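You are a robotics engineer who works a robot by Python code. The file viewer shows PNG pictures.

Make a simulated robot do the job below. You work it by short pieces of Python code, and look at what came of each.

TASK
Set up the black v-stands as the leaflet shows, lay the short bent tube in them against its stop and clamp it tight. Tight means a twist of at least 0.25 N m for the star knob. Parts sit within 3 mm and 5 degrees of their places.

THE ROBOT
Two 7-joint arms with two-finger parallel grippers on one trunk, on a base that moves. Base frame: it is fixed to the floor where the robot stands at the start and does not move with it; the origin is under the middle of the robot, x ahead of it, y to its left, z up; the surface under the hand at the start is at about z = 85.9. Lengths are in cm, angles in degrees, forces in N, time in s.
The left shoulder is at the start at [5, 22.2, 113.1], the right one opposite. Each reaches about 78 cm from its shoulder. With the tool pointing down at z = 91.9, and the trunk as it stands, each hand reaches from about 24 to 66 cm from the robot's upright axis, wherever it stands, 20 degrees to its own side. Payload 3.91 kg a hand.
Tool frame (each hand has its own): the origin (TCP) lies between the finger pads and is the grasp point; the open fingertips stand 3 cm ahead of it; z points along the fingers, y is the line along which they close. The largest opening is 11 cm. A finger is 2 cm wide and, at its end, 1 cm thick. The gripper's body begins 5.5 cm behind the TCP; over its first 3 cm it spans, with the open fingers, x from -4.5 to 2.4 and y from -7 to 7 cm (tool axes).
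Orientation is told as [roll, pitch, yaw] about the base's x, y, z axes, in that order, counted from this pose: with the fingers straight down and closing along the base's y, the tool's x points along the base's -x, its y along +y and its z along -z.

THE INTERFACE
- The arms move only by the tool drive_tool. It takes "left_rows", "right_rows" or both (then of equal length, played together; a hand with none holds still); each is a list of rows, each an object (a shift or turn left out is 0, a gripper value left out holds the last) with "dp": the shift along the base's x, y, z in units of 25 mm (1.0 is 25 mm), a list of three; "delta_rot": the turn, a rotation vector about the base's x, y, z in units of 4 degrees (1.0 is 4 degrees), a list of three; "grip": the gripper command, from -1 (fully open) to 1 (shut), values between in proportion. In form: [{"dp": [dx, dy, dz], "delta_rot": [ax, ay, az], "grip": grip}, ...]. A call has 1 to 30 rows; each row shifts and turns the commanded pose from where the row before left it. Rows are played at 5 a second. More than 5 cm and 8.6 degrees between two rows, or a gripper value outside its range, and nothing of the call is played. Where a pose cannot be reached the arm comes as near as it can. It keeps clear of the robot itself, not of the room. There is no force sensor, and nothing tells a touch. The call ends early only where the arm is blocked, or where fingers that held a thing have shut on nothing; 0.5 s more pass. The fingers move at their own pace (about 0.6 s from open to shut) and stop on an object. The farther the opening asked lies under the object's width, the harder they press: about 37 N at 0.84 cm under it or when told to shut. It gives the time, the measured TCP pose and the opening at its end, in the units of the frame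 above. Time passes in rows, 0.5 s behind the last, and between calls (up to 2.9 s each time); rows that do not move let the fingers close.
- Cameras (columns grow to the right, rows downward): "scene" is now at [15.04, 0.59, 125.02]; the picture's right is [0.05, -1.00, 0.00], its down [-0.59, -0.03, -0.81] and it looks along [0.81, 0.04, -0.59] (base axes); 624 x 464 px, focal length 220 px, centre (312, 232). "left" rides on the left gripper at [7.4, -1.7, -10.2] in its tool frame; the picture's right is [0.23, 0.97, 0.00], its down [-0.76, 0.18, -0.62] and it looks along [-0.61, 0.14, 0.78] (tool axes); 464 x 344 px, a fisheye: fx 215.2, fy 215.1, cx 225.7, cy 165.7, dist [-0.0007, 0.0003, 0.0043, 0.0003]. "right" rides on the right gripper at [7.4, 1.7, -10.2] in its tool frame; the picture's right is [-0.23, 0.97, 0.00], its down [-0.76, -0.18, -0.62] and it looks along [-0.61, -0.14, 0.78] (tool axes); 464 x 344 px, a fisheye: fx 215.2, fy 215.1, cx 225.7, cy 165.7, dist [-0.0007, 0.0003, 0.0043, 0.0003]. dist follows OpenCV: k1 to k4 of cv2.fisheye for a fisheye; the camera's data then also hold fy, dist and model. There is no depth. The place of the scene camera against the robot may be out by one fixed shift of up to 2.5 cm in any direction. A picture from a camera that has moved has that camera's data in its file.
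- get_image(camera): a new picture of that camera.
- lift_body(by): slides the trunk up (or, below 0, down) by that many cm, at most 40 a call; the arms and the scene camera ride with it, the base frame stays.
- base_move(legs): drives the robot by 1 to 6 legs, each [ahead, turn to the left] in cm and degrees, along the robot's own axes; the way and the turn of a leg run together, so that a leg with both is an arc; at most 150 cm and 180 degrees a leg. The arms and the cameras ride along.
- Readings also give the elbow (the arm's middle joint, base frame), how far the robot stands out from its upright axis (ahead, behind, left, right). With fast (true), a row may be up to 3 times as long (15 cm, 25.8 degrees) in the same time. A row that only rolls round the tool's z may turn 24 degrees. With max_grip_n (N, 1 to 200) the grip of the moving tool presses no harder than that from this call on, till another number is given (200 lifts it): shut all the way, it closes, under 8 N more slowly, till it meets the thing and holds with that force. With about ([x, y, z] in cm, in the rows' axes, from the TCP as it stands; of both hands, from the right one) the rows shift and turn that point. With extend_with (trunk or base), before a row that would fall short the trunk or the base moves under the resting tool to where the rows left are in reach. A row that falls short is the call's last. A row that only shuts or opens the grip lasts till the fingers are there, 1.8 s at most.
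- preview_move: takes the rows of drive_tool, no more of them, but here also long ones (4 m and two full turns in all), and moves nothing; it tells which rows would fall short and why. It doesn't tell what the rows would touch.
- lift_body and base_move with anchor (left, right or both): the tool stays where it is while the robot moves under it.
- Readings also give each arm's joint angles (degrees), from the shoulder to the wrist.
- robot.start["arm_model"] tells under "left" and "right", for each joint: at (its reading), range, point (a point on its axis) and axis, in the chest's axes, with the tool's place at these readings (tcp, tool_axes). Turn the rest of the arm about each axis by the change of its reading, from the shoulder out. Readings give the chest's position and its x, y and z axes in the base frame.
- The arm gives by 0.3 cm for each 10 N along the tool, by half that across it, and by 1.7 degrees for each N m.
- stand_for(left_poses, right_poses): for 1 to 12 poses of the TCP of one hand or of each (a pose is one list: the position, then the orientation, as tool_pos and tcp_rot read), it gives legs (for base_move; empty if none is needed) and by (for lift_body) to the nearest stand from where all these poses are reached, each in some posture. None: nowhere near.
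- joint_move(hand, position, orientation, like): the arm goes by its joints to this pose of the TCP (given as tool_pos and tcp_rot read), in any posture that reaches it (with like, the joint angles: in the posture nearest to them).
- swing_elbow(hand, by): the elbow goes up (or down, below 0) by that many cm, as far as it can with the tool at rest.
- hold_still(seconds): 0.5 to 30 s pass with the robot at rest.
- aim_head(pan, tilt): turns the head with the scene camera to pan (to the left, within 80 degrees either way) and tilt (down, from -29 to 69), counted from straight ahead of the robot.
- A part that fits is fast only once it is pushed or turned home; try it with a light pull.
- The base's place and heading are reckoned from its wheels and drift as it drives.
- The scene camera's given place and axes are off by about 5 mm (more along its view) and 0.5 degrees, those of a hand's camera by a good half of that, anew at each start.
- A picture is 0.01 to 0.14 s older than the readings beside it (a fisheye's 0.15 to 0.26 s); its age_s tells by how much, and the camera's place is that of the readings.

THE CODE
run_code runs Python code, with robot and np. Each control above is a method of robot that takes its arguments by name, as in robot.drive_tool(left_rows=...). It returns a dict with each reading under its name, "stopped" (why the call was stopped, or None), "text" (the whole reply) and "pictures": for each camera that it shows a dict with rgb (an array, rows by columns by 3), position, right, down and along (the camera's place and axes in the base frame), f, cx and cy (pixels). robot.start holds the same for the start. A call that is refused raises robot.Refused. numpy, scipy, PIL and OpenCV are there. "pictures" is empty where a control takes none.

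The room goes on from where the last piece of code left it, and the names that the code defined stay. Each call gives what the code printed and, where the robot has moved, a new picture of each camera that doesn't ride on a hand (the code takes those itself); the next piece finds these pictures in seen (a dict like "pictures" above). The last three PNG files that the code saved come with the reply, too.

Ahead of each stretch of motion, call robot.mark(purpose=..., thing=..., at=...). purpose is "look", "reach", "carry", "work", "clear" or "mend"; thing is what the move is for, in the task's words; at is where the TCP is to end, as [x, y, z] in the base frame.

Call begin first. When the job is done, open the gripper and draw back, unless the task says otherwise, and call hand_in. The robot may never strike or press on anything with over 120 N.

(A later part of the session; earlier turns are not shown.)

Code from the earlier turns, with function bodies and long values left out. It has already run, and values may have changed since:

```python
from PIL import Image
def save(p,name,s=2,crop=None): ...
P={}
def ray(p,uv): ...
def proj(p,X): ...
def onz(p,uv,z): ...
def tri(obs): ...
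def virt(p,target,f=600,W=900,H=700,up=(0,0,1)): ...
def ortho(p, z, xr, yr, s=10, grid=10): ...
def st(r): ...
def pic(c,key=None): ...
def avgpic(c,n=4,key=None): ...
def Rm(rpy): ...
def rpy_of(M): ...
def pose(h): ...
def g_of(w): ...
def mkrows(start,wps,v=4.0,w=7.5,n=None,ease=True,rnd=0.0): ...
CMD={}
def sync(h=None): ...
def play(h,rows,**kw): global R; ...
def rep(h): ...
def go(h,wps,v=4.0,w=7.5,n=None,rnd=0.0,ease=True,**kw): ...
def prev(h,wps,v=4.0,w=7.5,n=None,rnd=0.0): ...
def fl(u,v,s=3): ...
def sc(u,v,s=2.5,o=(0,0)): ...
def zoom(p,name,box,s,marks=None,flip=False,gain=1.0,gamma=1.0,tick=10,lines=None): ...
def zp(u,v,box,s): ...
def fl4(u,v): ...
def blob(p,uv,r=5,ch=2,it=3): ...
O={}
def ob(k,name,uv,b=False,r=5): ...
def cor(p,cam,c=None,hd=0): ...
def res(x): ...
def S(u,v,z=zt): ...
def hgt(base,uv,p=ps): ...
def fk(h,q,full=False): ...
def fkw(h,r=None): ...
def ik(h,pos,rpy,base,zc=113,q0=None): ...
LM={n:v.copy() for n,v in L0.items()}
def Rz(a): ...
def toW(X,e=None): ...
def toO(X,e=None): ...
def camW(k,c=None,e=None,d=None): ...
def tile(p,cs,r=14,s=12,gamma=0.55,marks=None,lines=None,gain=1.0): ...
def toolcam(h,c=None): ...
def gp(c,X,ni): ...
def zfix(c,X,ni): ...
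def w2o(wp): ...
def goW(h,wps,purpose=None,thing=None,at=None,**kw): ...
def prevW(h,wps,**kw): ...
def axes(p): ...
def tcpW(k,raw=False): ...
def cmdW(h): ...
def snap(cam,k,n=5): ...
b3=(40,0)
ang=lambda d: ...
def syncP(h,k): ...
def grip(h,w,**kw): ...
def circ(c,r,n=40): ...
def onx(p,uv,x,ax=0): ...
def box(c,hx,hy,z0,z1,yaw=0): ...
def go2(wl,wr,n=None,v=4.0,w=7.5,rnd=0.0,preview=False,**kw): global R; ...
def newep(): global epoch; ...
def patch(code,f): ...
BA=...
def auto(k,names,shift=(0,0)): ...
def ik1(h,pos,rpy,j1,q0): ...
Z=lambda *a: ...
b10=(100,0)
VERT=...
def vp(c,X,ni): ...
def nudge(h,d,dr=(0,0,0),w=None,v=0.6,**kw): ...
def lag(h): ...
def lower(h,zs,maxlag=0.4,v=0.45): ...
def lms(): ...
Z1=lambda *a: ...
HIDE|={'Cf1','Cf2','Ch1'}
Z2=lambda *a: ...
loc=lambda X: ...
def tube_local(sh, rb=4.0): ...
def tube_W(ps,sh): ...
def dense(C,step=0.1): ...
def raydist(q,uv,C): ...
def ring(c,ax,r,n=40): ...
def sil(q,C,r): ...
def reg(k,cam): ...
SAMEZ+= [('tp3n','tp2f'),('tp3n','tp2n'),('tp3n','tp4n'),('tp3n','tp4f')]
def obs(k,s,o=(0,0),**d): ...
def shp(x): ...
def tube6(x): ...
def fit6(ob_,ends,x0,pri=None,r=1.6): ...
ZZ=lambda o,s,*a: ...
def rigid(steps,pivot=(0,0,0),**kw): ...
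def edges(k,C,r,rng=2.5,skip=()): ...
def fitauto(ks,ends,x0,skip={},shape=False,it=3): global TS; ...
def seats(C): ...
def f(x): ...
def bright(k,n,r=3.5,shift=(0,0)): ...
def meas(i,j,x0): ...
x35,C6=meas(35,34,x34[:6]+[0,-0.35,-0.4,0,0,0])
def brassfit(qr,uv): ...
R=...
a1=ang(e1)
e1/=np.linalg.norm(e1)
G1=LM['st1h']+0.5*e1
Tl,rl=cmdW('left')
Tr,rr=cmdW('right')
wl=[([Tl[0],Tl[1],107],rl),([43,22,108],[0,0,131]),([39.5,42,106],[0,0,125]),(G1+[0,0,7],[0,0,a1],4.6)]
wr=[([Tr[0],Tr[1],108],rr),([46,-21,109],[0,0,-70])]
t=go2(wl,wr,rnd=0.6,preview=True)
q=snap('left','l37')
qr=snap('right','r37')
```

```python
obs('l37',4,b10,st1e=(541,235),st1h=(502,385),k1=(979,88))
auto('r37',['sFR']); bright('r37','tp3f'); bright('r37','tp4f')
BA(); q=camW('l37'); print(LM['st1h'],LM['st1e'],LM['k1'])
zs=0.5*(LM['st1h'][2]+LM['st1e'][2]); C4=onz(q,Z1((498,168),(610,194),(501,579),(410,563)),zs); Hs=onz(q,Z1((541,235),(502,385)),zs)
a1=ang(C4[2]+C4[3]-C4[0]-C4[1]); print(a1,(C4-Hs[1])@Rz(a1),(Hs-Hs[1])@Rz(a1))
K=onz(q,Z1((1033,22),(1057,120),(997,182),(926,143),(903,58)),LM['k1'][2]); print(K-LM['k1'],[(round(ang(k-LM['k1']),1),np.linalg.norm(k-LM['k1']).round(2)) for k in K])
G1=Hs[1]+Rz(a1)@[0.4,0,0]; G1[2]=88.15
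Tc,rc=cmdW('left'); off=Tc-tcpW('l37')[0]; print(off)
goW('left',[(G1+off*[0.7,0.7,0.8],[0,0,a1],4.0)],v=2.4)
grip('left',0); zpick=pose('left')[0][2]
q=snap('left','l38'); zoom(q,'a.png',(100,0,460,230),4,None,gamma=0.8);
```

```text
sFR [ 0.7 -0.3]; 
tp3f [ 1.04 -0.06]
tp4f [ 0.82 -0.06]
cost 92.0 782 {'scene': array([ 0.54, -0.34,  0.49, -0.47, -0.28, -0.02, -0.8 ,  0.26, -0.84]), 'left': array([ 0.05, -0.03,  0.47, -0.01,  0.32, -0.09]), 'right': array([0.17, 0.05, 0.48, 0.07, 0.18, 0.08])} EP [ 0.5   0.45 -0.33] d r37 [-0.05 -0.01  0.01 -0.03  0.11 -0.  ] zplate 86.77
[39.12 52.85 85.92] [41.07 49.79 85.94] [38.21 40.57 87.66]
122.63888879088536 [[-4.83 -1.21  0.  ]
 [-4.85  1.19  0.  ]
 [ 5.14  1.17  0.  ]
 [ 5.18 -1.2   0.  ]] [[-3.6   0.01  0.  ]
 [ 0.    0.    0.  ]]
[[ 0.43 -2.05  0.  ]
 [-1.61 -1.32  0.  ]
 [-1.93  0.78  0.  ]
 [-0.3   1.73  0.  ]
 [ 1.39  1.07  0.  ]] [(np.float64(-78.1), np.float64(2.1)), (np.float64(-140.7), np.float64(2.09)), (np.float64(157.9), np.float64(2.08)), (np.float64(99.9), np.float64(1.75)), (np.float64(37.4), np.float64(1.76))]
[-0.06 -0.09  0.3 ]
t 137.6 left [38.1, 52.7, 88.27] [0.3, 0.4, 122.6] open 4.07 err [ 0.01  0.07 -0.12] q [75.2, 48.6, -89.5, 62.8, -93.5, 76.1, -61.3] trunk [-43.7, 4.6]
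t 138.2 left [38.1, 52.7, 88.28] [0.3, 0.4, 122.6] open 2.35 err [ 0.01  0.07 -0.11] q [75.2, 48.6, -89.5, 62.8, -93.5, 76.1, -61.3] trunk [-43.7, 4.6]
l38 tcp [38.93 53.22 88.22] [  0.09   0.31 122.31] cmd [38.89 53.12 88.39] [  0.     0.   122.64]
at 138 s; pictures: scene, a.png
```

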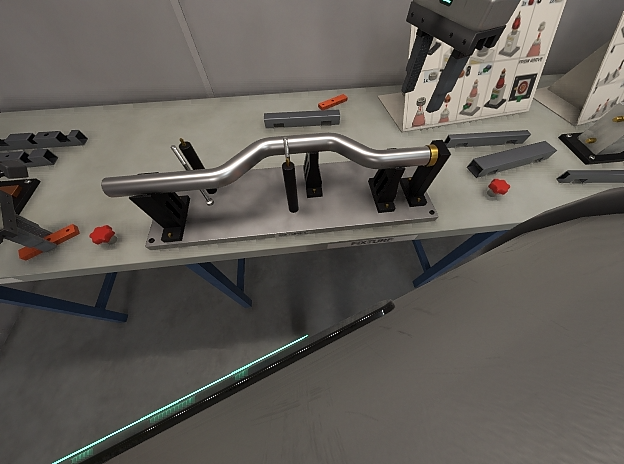

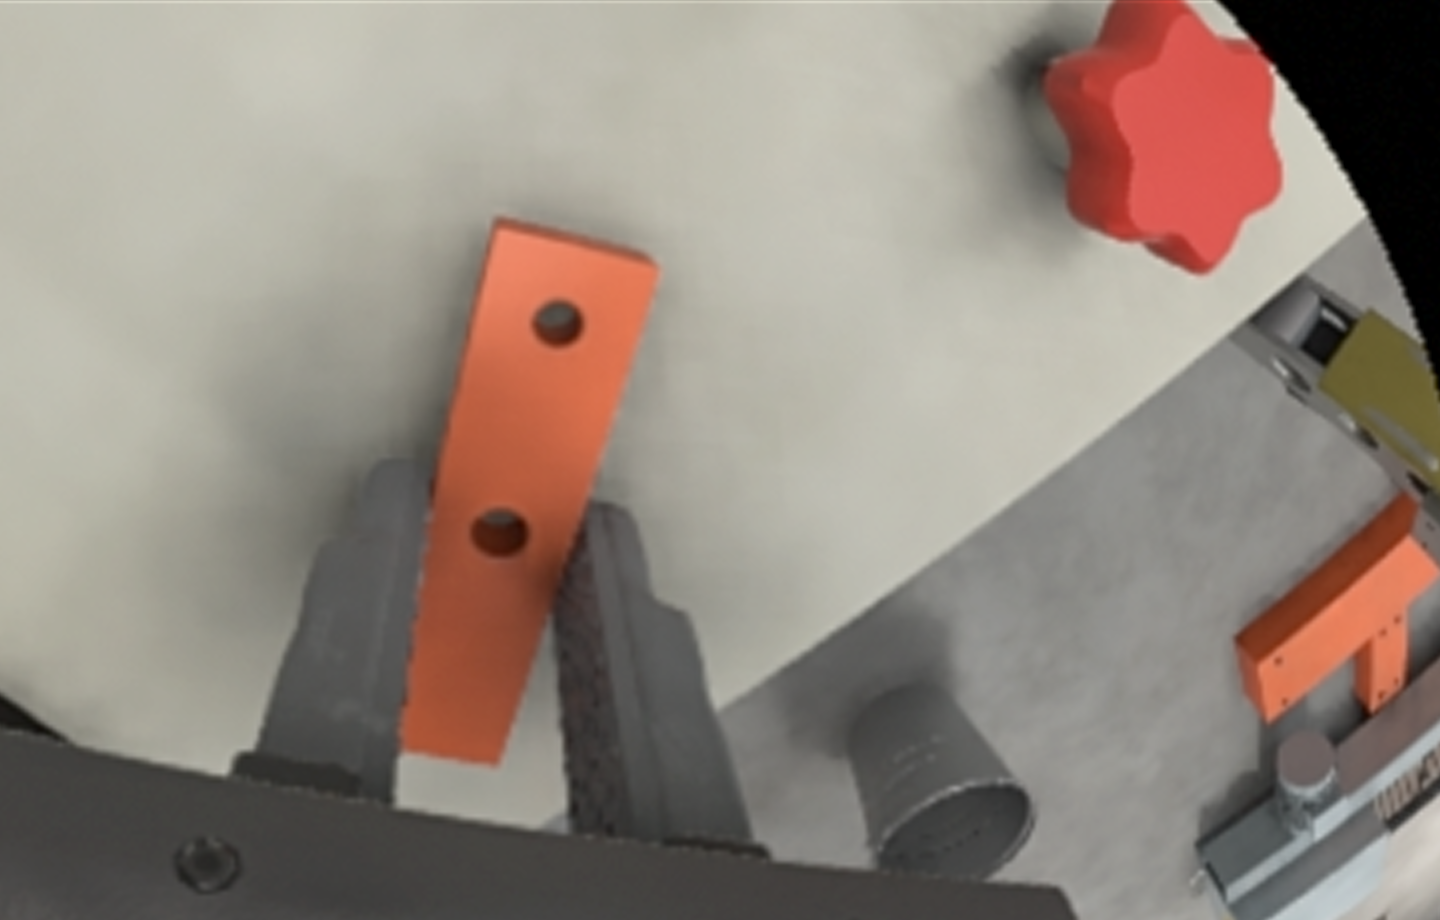

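```python
q=camW('l38'); T,M=tcpW('l38'); Hs=(onz(q,Z1((558,323),(500,533)),zs)-T)@M; C4=(onz(q,Z1((495,226),(660,268),(498,767)),zs)-T)@M; print(Hs,C4)
for n in ['stud1t','heel1t','post1t','stud2t','heel2t','post2t']: print(n,LM[n])
S1=LM['stud1t'].copy()
W=[(G1+[0,-1,8],[0,0,125]),([41,40,106.5],[0,0,150]),([S1[0]-Hs[1,0],S1[1]+3,106.2],[0,0,180])]
if prevW('left',W+[([S1[0]-Hs[1,0],S1[1],102.5],[0,0,180])],rnd=0.8,v=3.5).startswith('every'): goW('left',W,'carry','first clamp strap',at=[S1[0]-0.4,S1[1],102.6],rnd=0.8,v=3.5)
```

```text
[[ 3.97 -0.    2.31]
 [ 0.37 -0.    2.29]] [[ 5.15 -1.2   2.32]
 [ 5.15  1.18  2.32]
 [-4.81  1.18  2.27]]
stud1t [ 44.39  19.97 101.95]
heel1t [ 47.97  19.96 100.68]
post1t [47.98 19.97 99.24]
stud2t [ 44.16   1.43 101.96]
heel2t [ 40.56   1.43 100.7 ]
post2t [40.56  1.42 99.22]
15 rows: every row is in reach
t 141.3 left [43.9, 22.36, 106.23] [0.1, 0.1, -180.0] open 2.35 err [ 0.5  -0.15  0.03] q [94.8, 22.2, -85.9, 83.2, -86.4, 96.2, 42.9] trunk [-43.7, 4.6]
at 141 s; pictures: scene
```

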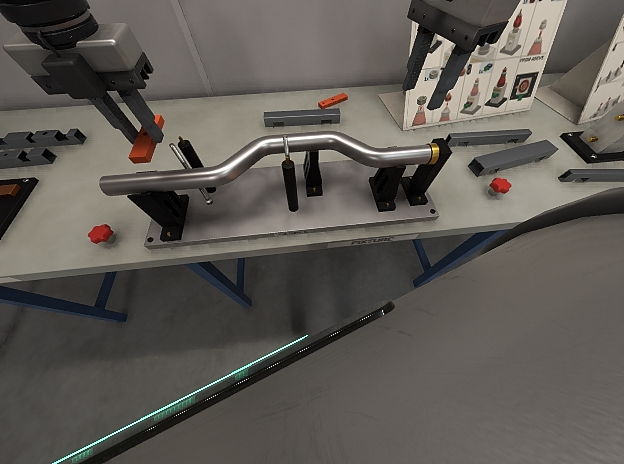

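```python
HIDE|={'st1e','st1h'}
q=snap('left','l39'); qs=snap('scene','s39'); zoom(q,'a.png',(40,0,460,230),4,lms(),gamma=0.8);
```

```text
l39 tcp [ 44.35  22.79 106.22] [  0.06   0.13 179.81] cmd [ 44.02  22.97 106.2 ] [  0.   0. 180.]
at 141 s; pictures: a.png
```

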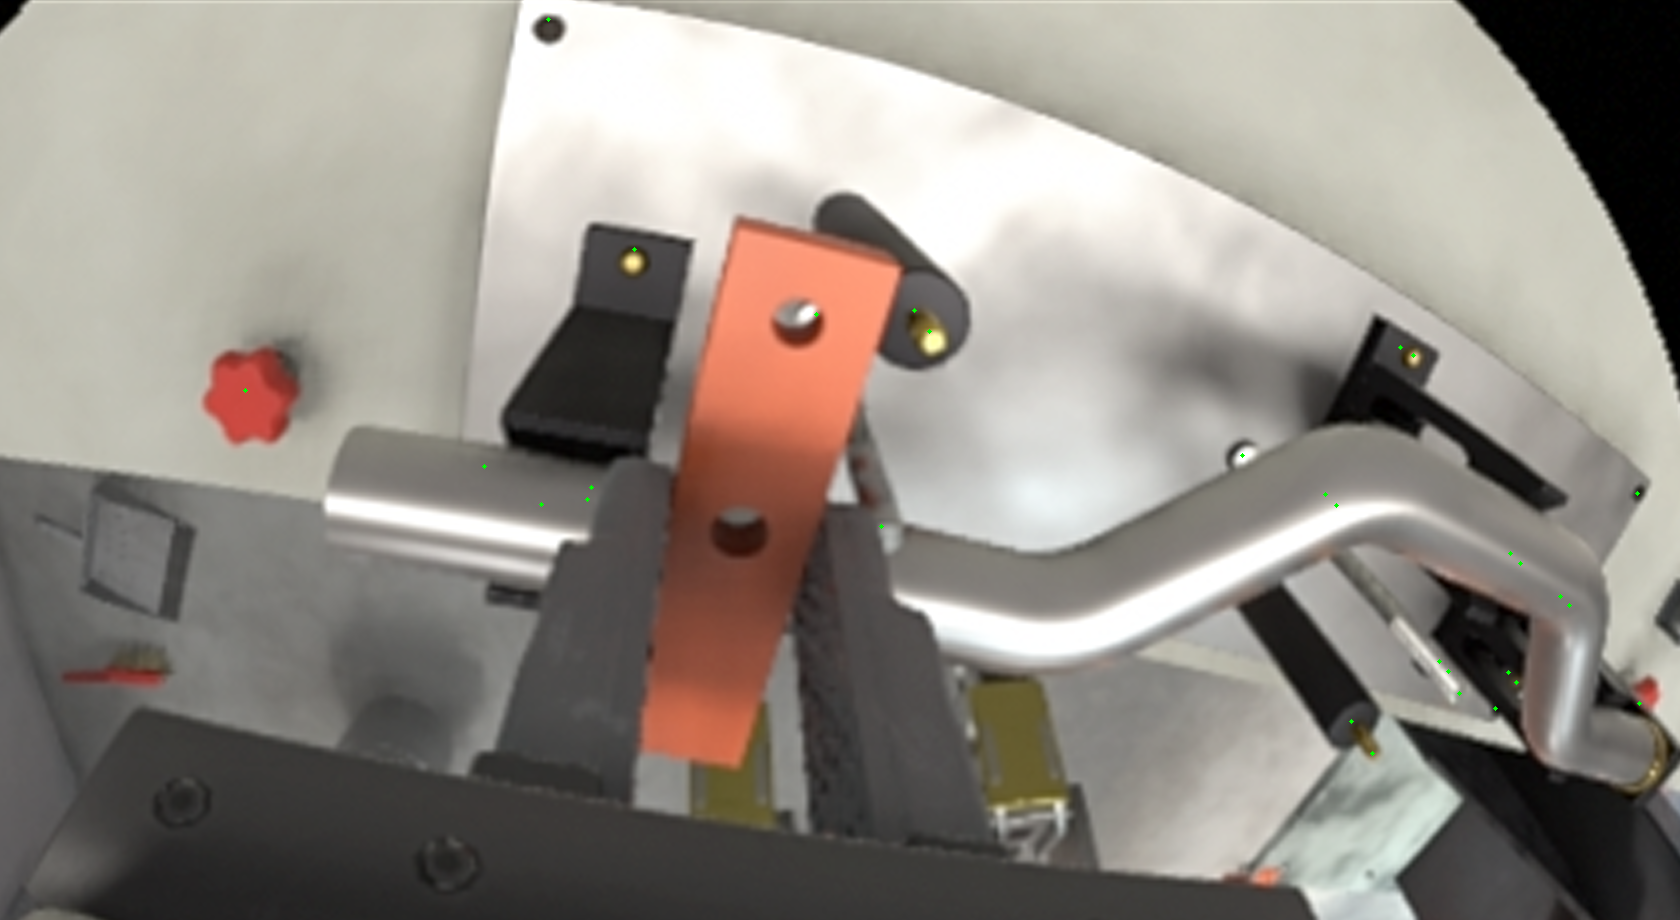

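```python
VERT.append(('p1f','tp1f')); SAMEZ.append(('tp3n','tp1f'))
auto('l39',['sBL'],(0,2)); obs('l39',4,b3,tp1f=(633,263),heel1t=(933,342),post1t=(915,319),k1=(247,399),tp2f=(1414,358),stud2t=(1459,697),heel2t=(1373,755),post2t=(1352,724),sBR=(1638,494))
BA(); T,M=tcpW('l39'); print(T,rpy_of(M)); HW=T+Hs@M.T; tg=np.array([LM['heel1t'],LM['stud1t']]); print(HW,tg)
d=(tg-HW).mean(0); d[2]=-0.4; print(d)
Tc,rc=cmdW('left'); goW('left',[(Tc+d+[0.05,0,0],rc)],v=1.5)
```

```text
sBL [0.1 2.2]; 
cost 95.3 800 {'scene': array([ 0.54, -0.35,  0.48, -0.47, -0.28, -0.03, -0.8 ,  0.25, -0.85]), 'left': array([ 0.05, -0.03,  0.46,  0.01,  0.32, -0.08]), 'right': array([0.17, 0.05, 0.48, 0.07, 0.18, 0.08])} EP [ 0.49  0.46 -0.35] d l39 [ 0.11  0.05  0.01  0.01 -0.21 -0.2 ] zplate 86.79
[ 44.5   22.87 106.21] [  0.05   0.35 179.58]
[[ 48.48  22.84 103.92]
 [ 44.88  22.87 103.92]] [[ 47.95  19.95 100.69]
 [ 44.37  19.97 101.96]]
[-0.51 -2.9  -0.4 ]
t 142.1 left [43.29, 19.56, 105.73] [0.0, 0.1, 180.0] open 2.35 err [ 0.34 -0.05 -0.07] q [94.5, 19.4, -86.0, 84.7, -86.4, 95.7, 47.1] trunk [-43.7, 4.6]
at 142 s; pictures: scene
```

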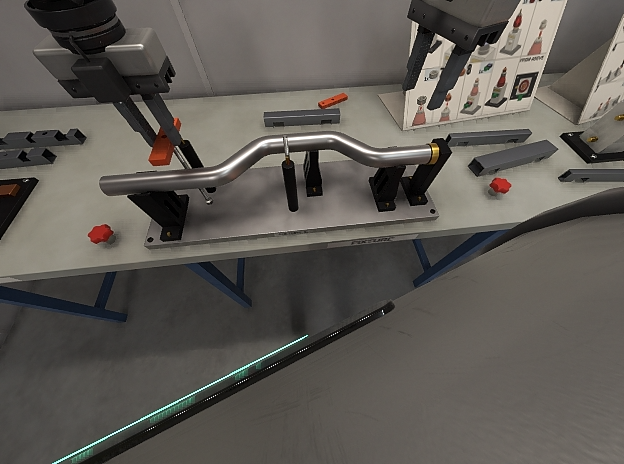

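```python
q=snap('left','l40'); qs=snap('scene','s40')
auto('l40',['sBL'],(0,1)); bright('l40','tp1f') if 'tp1f' in LM else None; bright('l40','tp2f',2.5)
zoom(q,'a.png',(40,0,460,230),4,lms(),gamma=0.8); zoom(qs,'b.png',(120,90,230,190),8,None,gamma=0.7);
```

```text
l40 tcp [ 43.9   20.01 105.67] [  0.05   0.14 179.62] cmd [ 43.57  20.08 105.8 ] [  0.     0.   179.98]
sBL [4.6 2.2]; 
tp2f [1.07 1.6 ]
at 142 s; pictures: a.png, b.png
```

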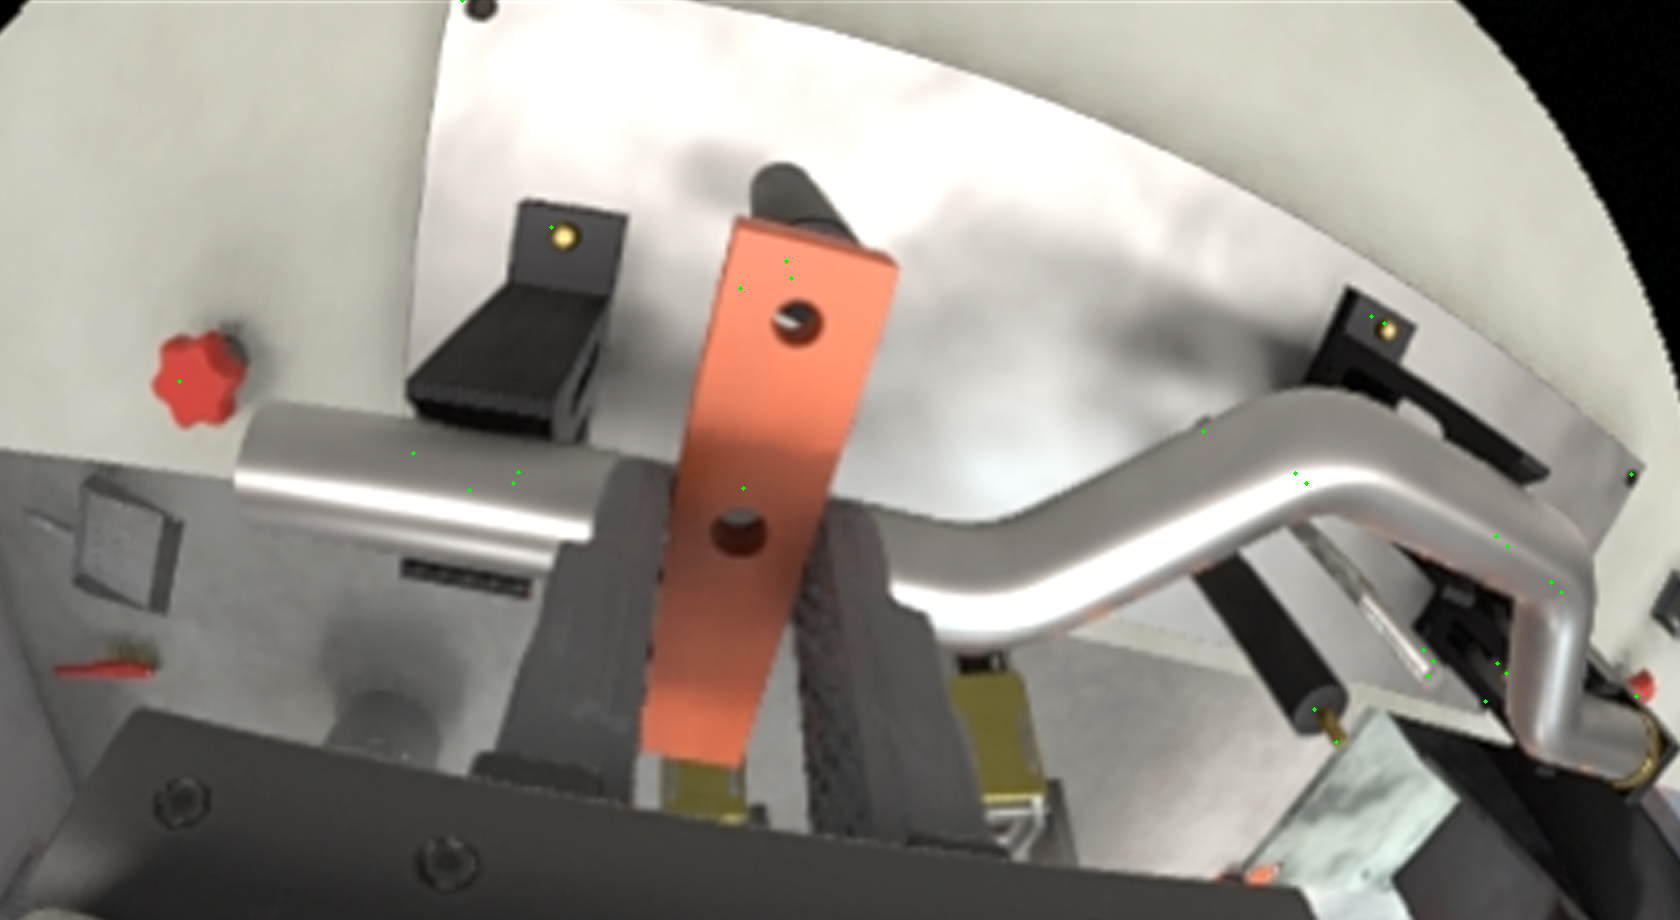

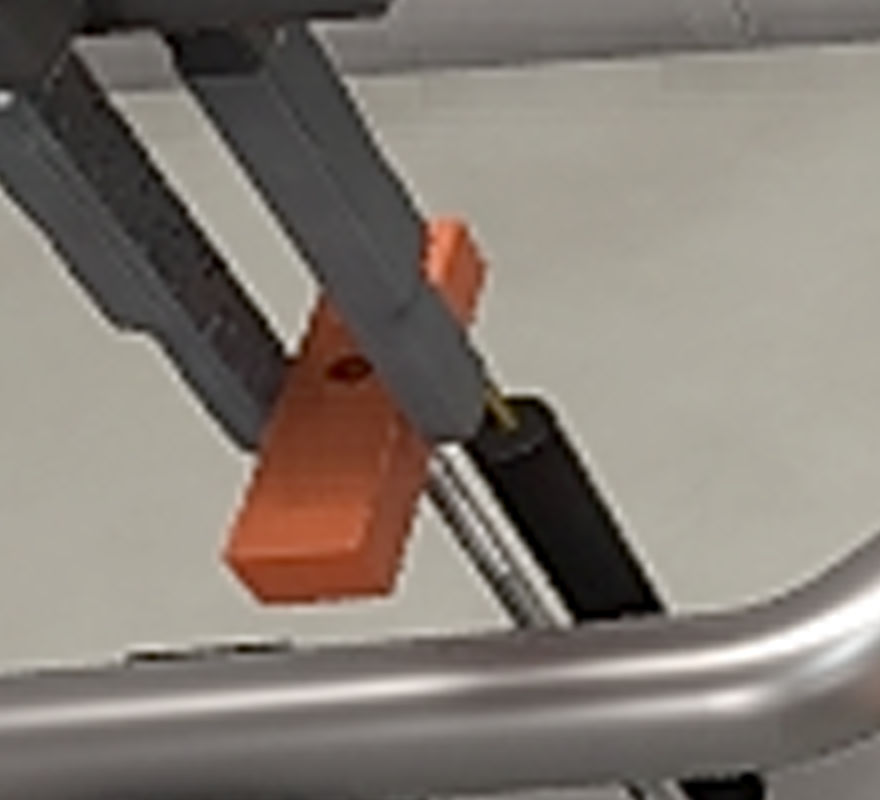

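```python
del O[('l40','sBL')], O[('l40','tp2f')]
R=robot.hold_still(seconds=0.5); rep('left')
q=snap('left','l41'); qs=snap('scene','s41'); print(P['l40']['age_s'],P['l41']['age_s'])
zoom(q,'a.png',(40,0,460,230),4,lms(),gamma=0.8); zoom(qs,'b.png',(120,90,230,190),8,None,gamma=0.7);
```

```text
t 142.6 left [43.29, 19.61, 105.73] [0.1, 0.1, 180.0] open 2.35 err [ 0.34  0.   -0.07] q [94.5, 19.5, -86.0, 84.7, -86.4, 95.7, 47.0] trunk [-43.7, 4.6]
l41 tcp [ 43.9   20.06 105.67] [  0.09   0.12 179.61] cmd [ 43.57  20.08 105.8 ] [  0.     0.   179.98]
0.212 0.222
at 143 s; pictures: scene, a.png, b.png
```

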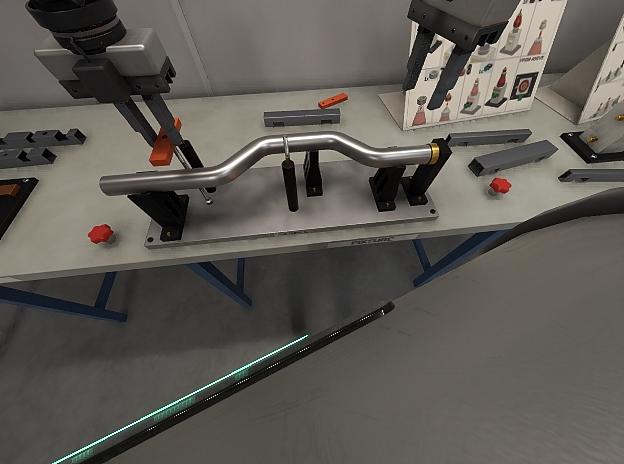

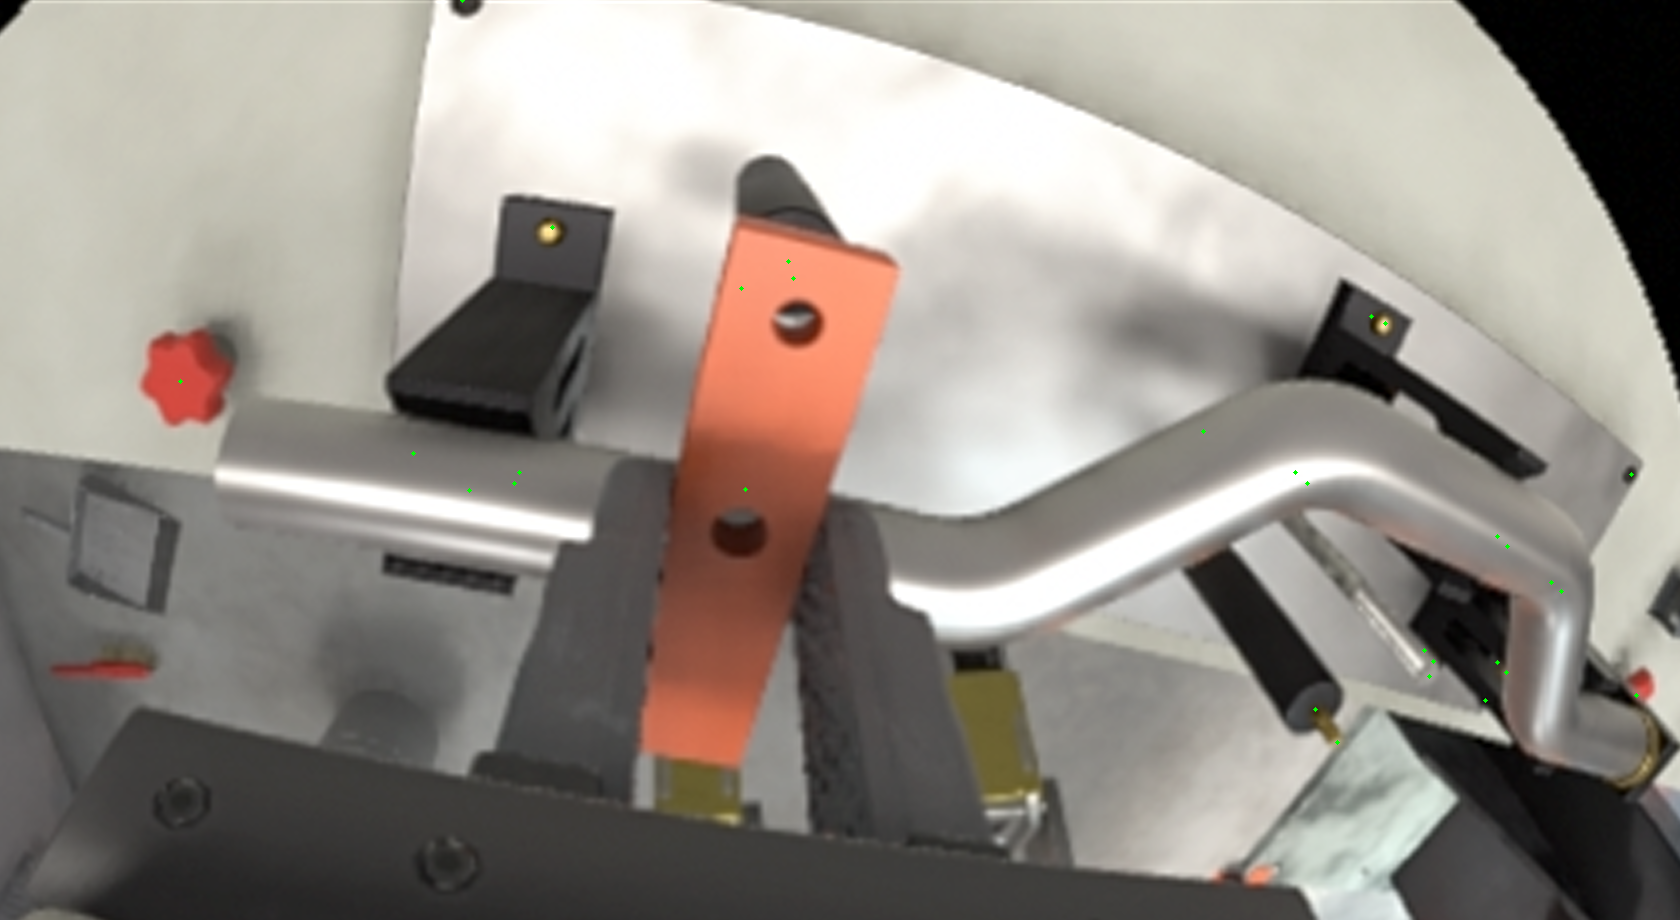

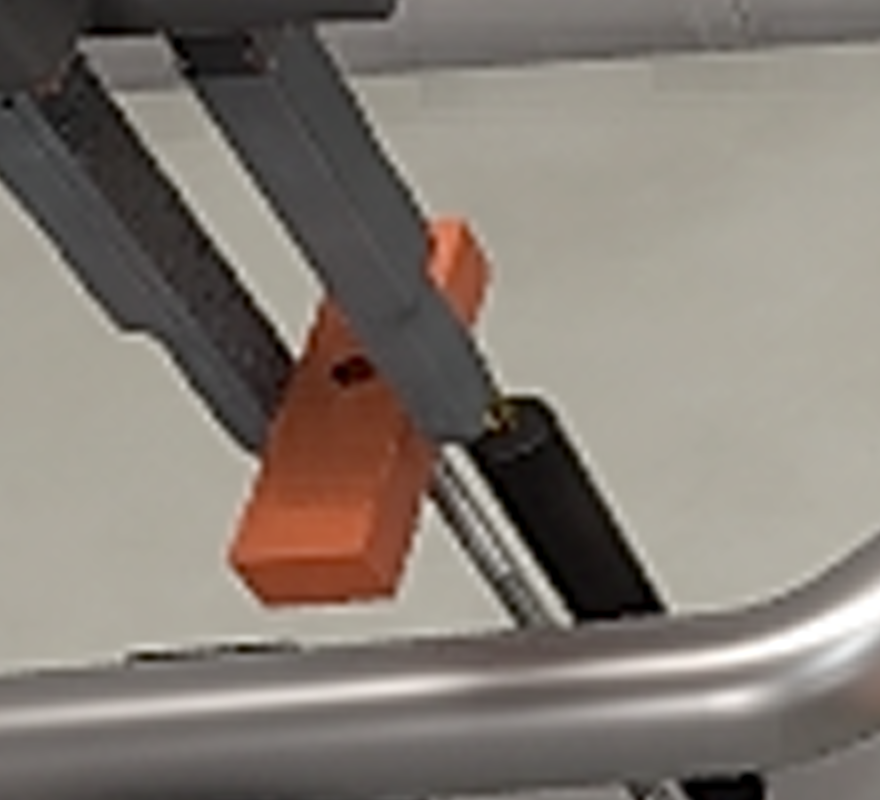

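```python
obs('l41',4,b3,tp1f=(549,232),k1=(182,380),tp2f=(1384,325),post2t=(1315,709),heel2t=(1337,741),stud2t=(1427,676),sBR=(1631,474),fA3=(506,195),fA4=(615,210),fA5=(386,379))
obs('l39',4,b3,fA3=(592,224),fA4=(695,240),fA5=(503,413))
BA(); T,M=tcpW('l41'); print(T,rpy_of(M)); HW=T+Hs@M.T; tg=np.array([LM['heel1t'],LM['stud1t']]); print(HW,tg,tg-HW)
q=camW('l41'); zoom(q,'a.png',(200,25,290,100),10,None,gamma=0.6,lines=[circ(LM['post1t'],1.05),circ([*LM['post1t'][:2],86.75],1.05)]);
q=camW('l39'); zoom(q,'b.png',(210,35,300,150),9,None,gamma=0.6,lines=[circ(LM['post1t'],1.05),circ([*LM['post1t'][:2],86.75],1.05),circ(LM['stud1t'],0.33),circ(LM['heel1t'],0.22)]);
```

```text
cost 96.4 819 {'scene': array([ 0.54, -0.36,  0.48, -0.47, -0.28, -0.03, -0.81,  0.25, -0.86]), 'left': array([ 0.05, -0.03,  0.46,  0.01,  0.32, -0.08]), 'right': array([0.17, 0.05, 0.47, 0.07, 0.18, 0.08])} EP [ 0.49  0.46 -0.35] d l41 [ 0.01  0.03  0.06 -0.01  0.01  0.01] zplate 86.79
[ 43.91  20.09 105.73] [  0.09   0.1  179.62]
[[ 47.88  20.06 103.42]
 [ 44.28  20.08 103.44]] [[ 47.95  19.95 100.69]
 [ 44.37  19.96 101.96]] [[ 0.07 -0.11 -2.73]
 [ 0.09 -0.12 -1.48]]
at 143 s; pictures: a.png, b.png
```

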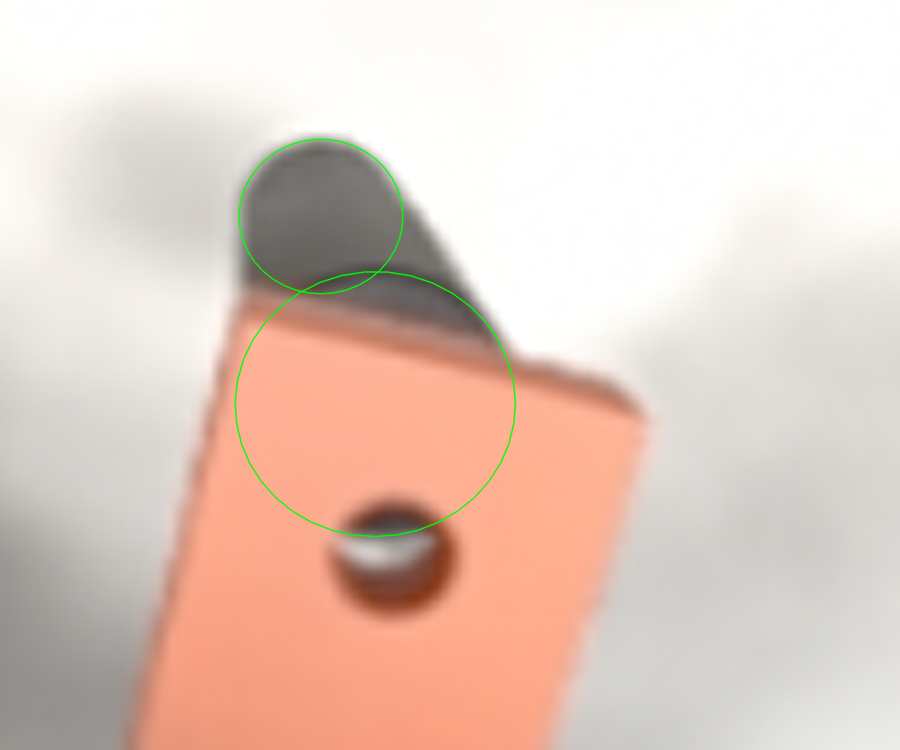

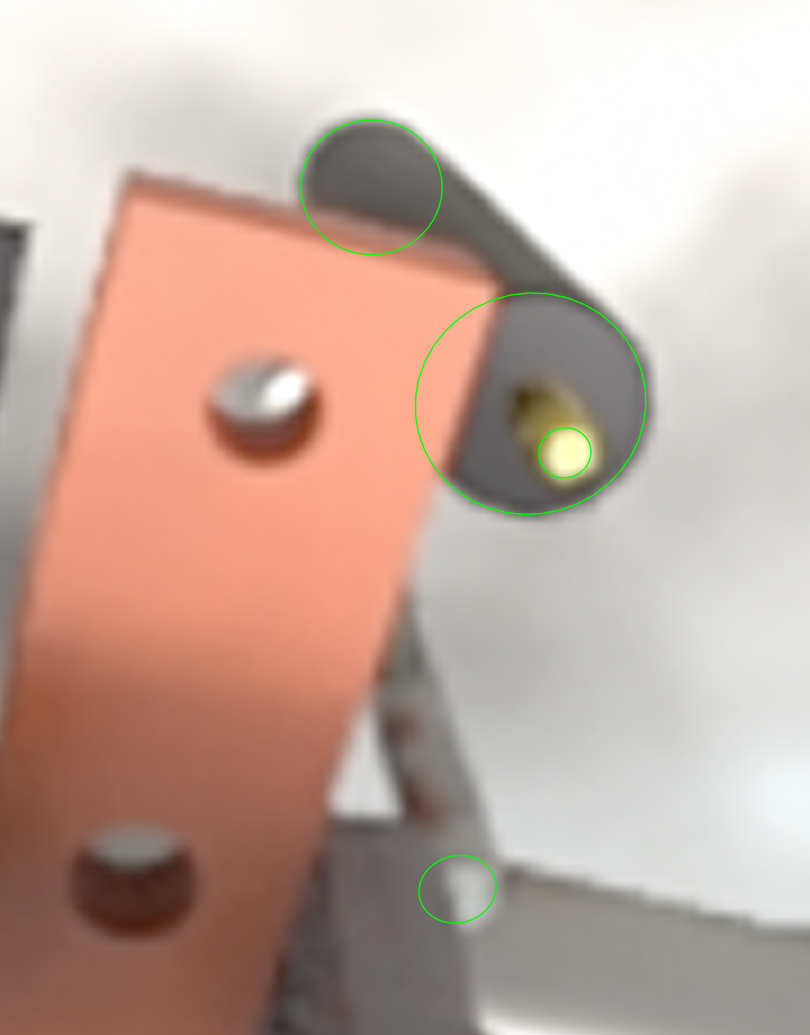

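```python
_go=go
def go(h,wps,v=4.0,w=7.5,n=None,rnd=0.0,ease=True,rest=0,**kw):
    rows=mkrows(CMD[h],wps,v,w,n,ease,rnd)+[dict(dp=[0,0,0])]*rest
    play(h,rows,**kw)
    CMD[h]=(np.array(wps[-1][0],float),np.array(wps[-1][1],float)); rep(h)
    if R['stopped']: print(R['text']); sync(h)
    return not R['stopped']
Tc,rc=cmdW('left'); d=np.array([0.08,-0.12,0])
goW('left',[(Tc+d+[0,0,-0.15],rc),(Tc+d+[0,0,-0.9],rc)],v=0.3,rest=1)
q=snap('left','l42'); zoom(q,'a.png',(100,0,400,200),4,lms(),gamma=0.7);
```

```text
t 143.9 left [43.31, 19.57, 104.93] [0.1, 0.4, 180.0] open 2.35 err [0.28 0.08 0.03] q [93.7, 19.6, -86.5, 85.3, -87.2, 94.7, 47.4] trunk [-43.7, 4.6]
l42 tcp [ 43.93  20.09 104.9 ] [ -0.02   0.24 179.62] cmd [ 43.64  19.97 104.9 ] [  0.     0.   179.98]
at 144 s; pictures: scene, a.png
```

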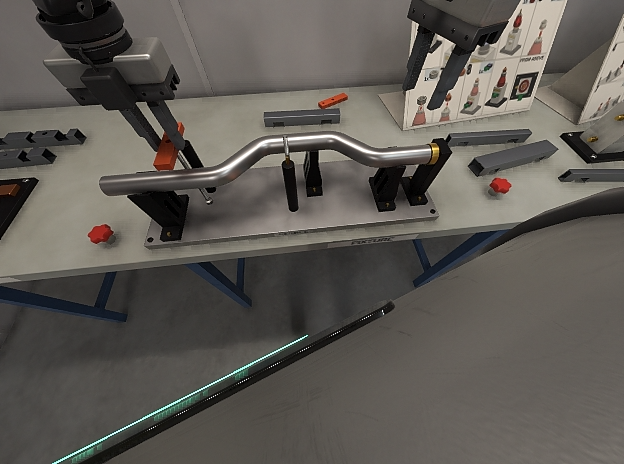

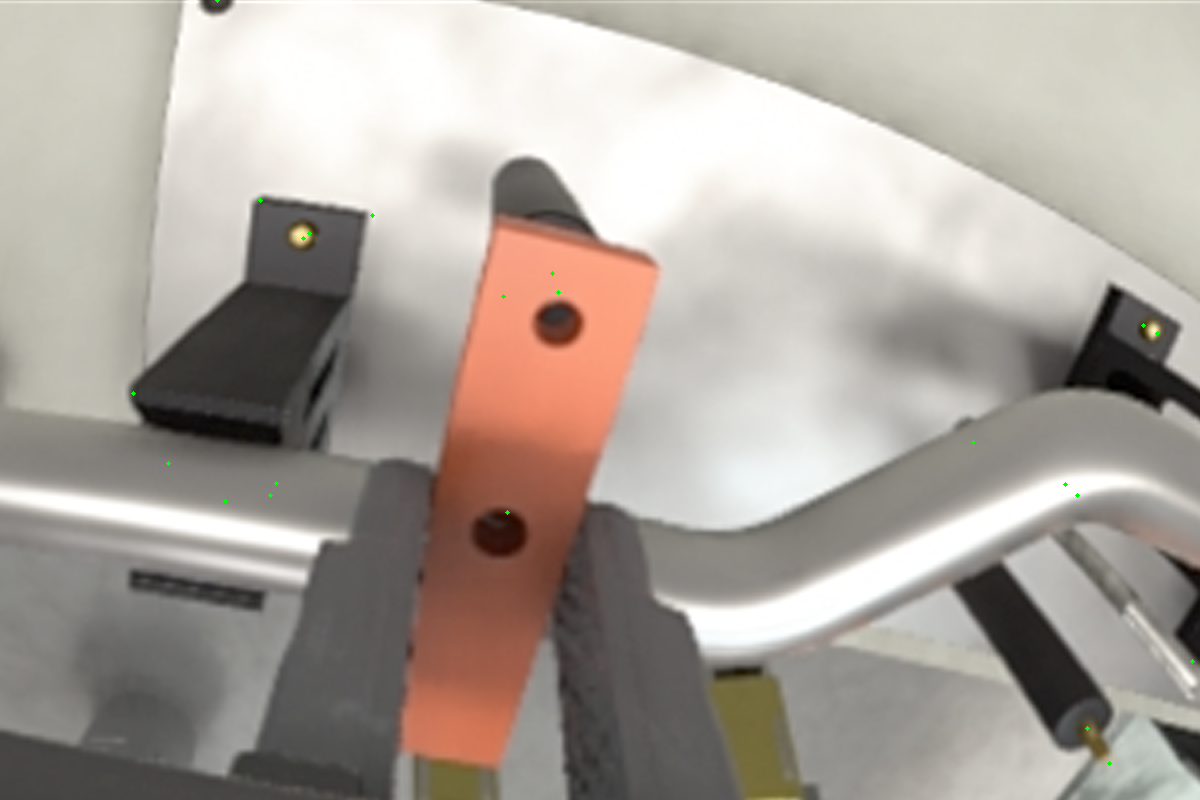

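```python
ok=lower('left',[103.65],maxlag=0.25)
if ok: ok=lower('left',[102.5],maxlag=0.4)
R=robot.hold_still(seconds=0.5); rep('left')
q=snap('left','l43'); qs=snap('scene','s43'); zoom(q,'a.png',(100,0,400,200),4,lms(),gamma=0.7); zoom(qs,'b.png',(120,100,230,200),8,None,gamma=0.7);
```

```text
t 144.9 left [43.35, 19.46, 103.62] [0.1, 0.5, 179.9] open 2.35 err [ 0.32 -0.03 -0.03] q [92.5, 19.8, -87.2, 85.7, -88.3, 93.4, 47.4] trunk [-43.7, 4.6]
t 145.8 left [43.26, 19.55, 102.78] [0.1, 0.5, 180.0] open 2.35 err [0.23 0.06 0.28] q [91.6, 19.8, -87.7, 85.7, -89.0, 92.6, 47.5] trunk [-43.7, 4.6]
t 146.3 left [43.26, 19.55, 102.78] [0.1, 0.5, 180.0] open 2.35 err [0.23 0.06 0.28] q [91.6, 19.8, -87.6, 85.8, -89.0, 92.6, 47.5] trunk [-43.7, 4.6]
l43 tcp [ 43.81  19.94 102.83] [  0.07   0.45 179.68] cmd [ 43.64  19.97 102.5 ] [  0.     0.   179.98]
at 146 s; pictures: scene, a.png, b.png
```

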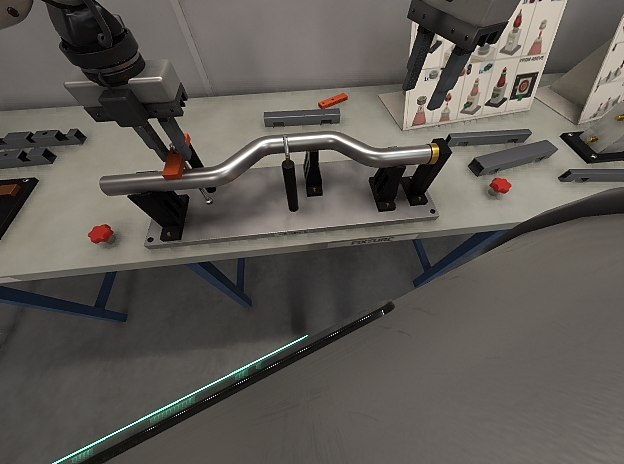

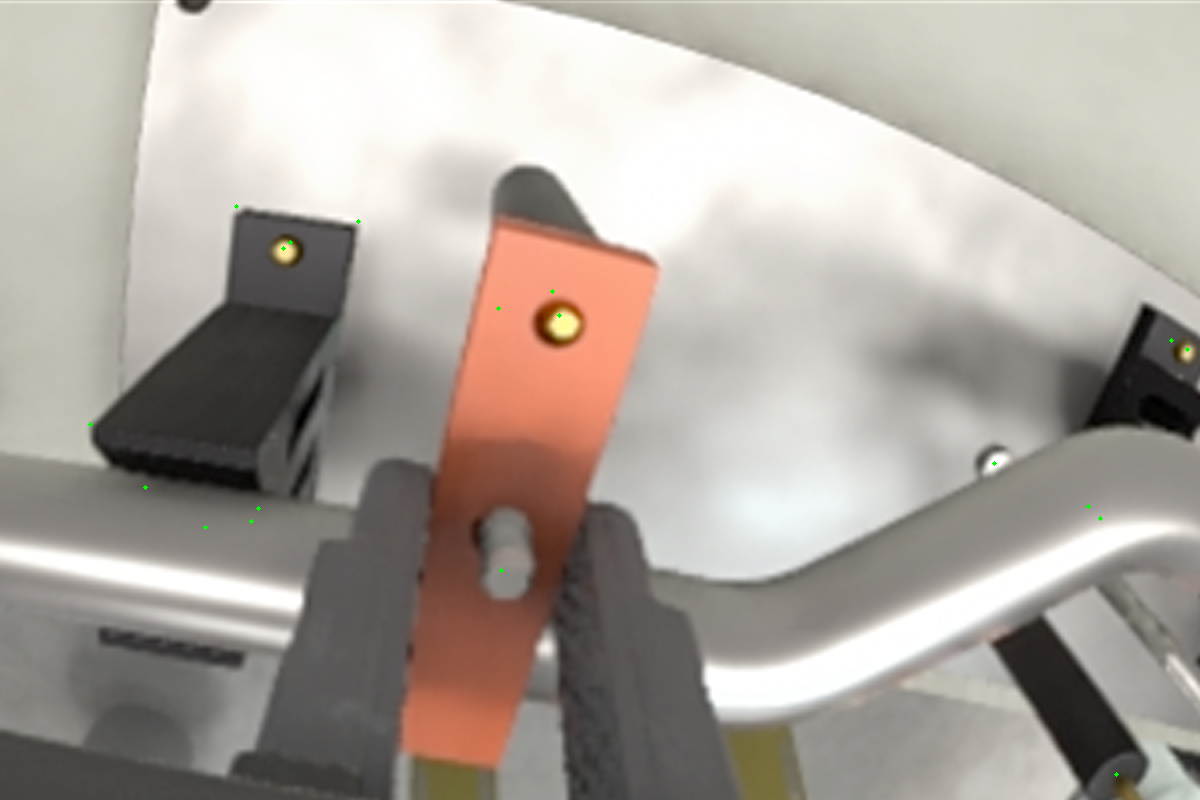

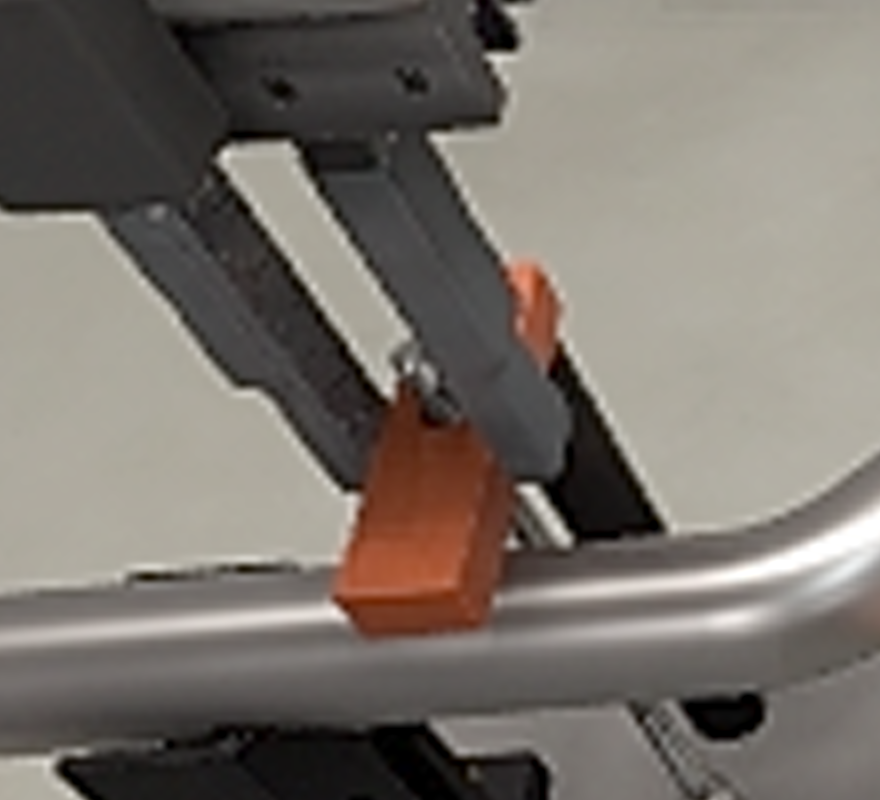

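```python
obs('l43',4,b10,tp1f=(286,252),fA3=(236,209),fA4=(359,226),fA5=(90,432),heel1t=(564,326),stud1t=(508,578),tp2f=(1185,351),post2t=(1118,775)); BA()
robot.mark(purpose='clear',thing='first clamp strap',at=[36,36,108])
grip('left',4.4); sync('left'); T,r=cmdW('left')
goW('left',[([T[0],T[1],107],[0,0,180]),([40,25,108.5],[0,0,165]),([33,36,108.5],[0,0,130],6.0)],rnd=0.5)
robot.mark(purpose='reach',thing='second clamp strap',at=[81.7,-14.8,88.2])
R=robot.base_move(legs=[[15.5,0]]); st(R); newep(); sync()
e2=LM['st2h']-LM['st2e']; a2=ang(e2); print(LM['st2h'],LM['st2e'],a2)
G2=LM['st2h']+Rz(a2)@[0.4,0,0]; G2[2]=88.2
W=[([76,-15,101],[0,0,a2]),(G2+[0,0,6],[0,0,a2],4.6)]
S2=LM['stud2t']
if prevW('right',W+[(G2,[0,0,a2]),(G2+[-2,0,8],[0,0,a2]),([58,-4,107],[0,0,-15]),([44.6,-1.6,106],[0,0,0]),([44.6,1.4,106],[0,0,0]),([44.6,1.4,102.5],[0,0,0])],rnd=0.6).startswith('every'): goW('right',W,rnd=0.6,rest=1)
print(R['right_elbow'])
q=snap('right','r44'); qs=snap('scene','s44'); zoom(q,'a.png',(40,0,460,230),4,lms(),gamma=0.8);
```

```text
cost 98.9 835 {'scene': array([ 0.54, -0.39,  0.46, -0.47, -0.28, -0.03, -0.82,  0.25, -0.89]), 'left': array([ 0.05, -0.03,  0.45,  0.01,  0.33, -0.07]), 'right': array([0.17, 0.05, 0.46, 0.06, 0.18, 0.08])} EP [ 0.48  0.48 -0.36] d l43 [ 0.08  0.09 -0.01 -0.09 -0.02 -0.07] zplate 86.8
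t 146.8 left [43.12, 19.52, 102.45] [0.1, 0.4, 180.0] open 4.44 err [ 0.09  0.03 -0.05] q [91.3, 19.9, -87.9, 86.1, -89.3, 92.3, 47.7] trunk [-43.7, 4.6]
t 149.0 left [32.43, 35.37, 108.47] [-0.1, 0.0, 130.4] open 6.04 err [ 0.13 -0.07 -0.03] q [95.2, 53.7, -81.0, 107.2, -83.1, 101.7, -13.5] trunk [-43.7, 4.6]
t 150.7 stopped None
left [46.94, 40.33, 108.46] [-0.1, -0.1, 130.8] open 6.04 q [95.2, 53.6, -81.0, 107.1, -83.1, 101.8, -13.5] elb [23.01, 55.27, 121.37]
right [60.35, -16.1, 108.91] [0.0, 0.1, -69.9] open 5.04 q [118.7, 76.3, -105.3, 114.7, -78.5, 98.7, -53.0] elb [43.19, -38.97, 123.31]
base [14.57, 4.85, 18.6] trunk [-43.6, 4.7] out [48.9, 29.3, 51.5, 57.1] head [-24.9, 60.1]
[ 81.85 -14.18  85.72] [ 80.13 -10.88  85.83] -62.441156970863425
23 rows: every row is in reach
t 153.0 right [81.81, -14.87, 94.38] [-0.1, -0.1, -62.3] open 4.64 err [ 0.15 -0.09  0.18] q [90.4, 40.0, -107.8, 44.6, -77.2, 78.0, -95.8] trunk [-43.6, 4.7]
[55.04, -23.69, 118.69]
r44 tcp [ 82.27 -14.59  94.45] [ -0.14  -0.11 -62.63] cmd [ 82.04 -14.54  94.2 ] [  0.     0.   -62.44]
at 153 s; pictures: scene, a.png
```

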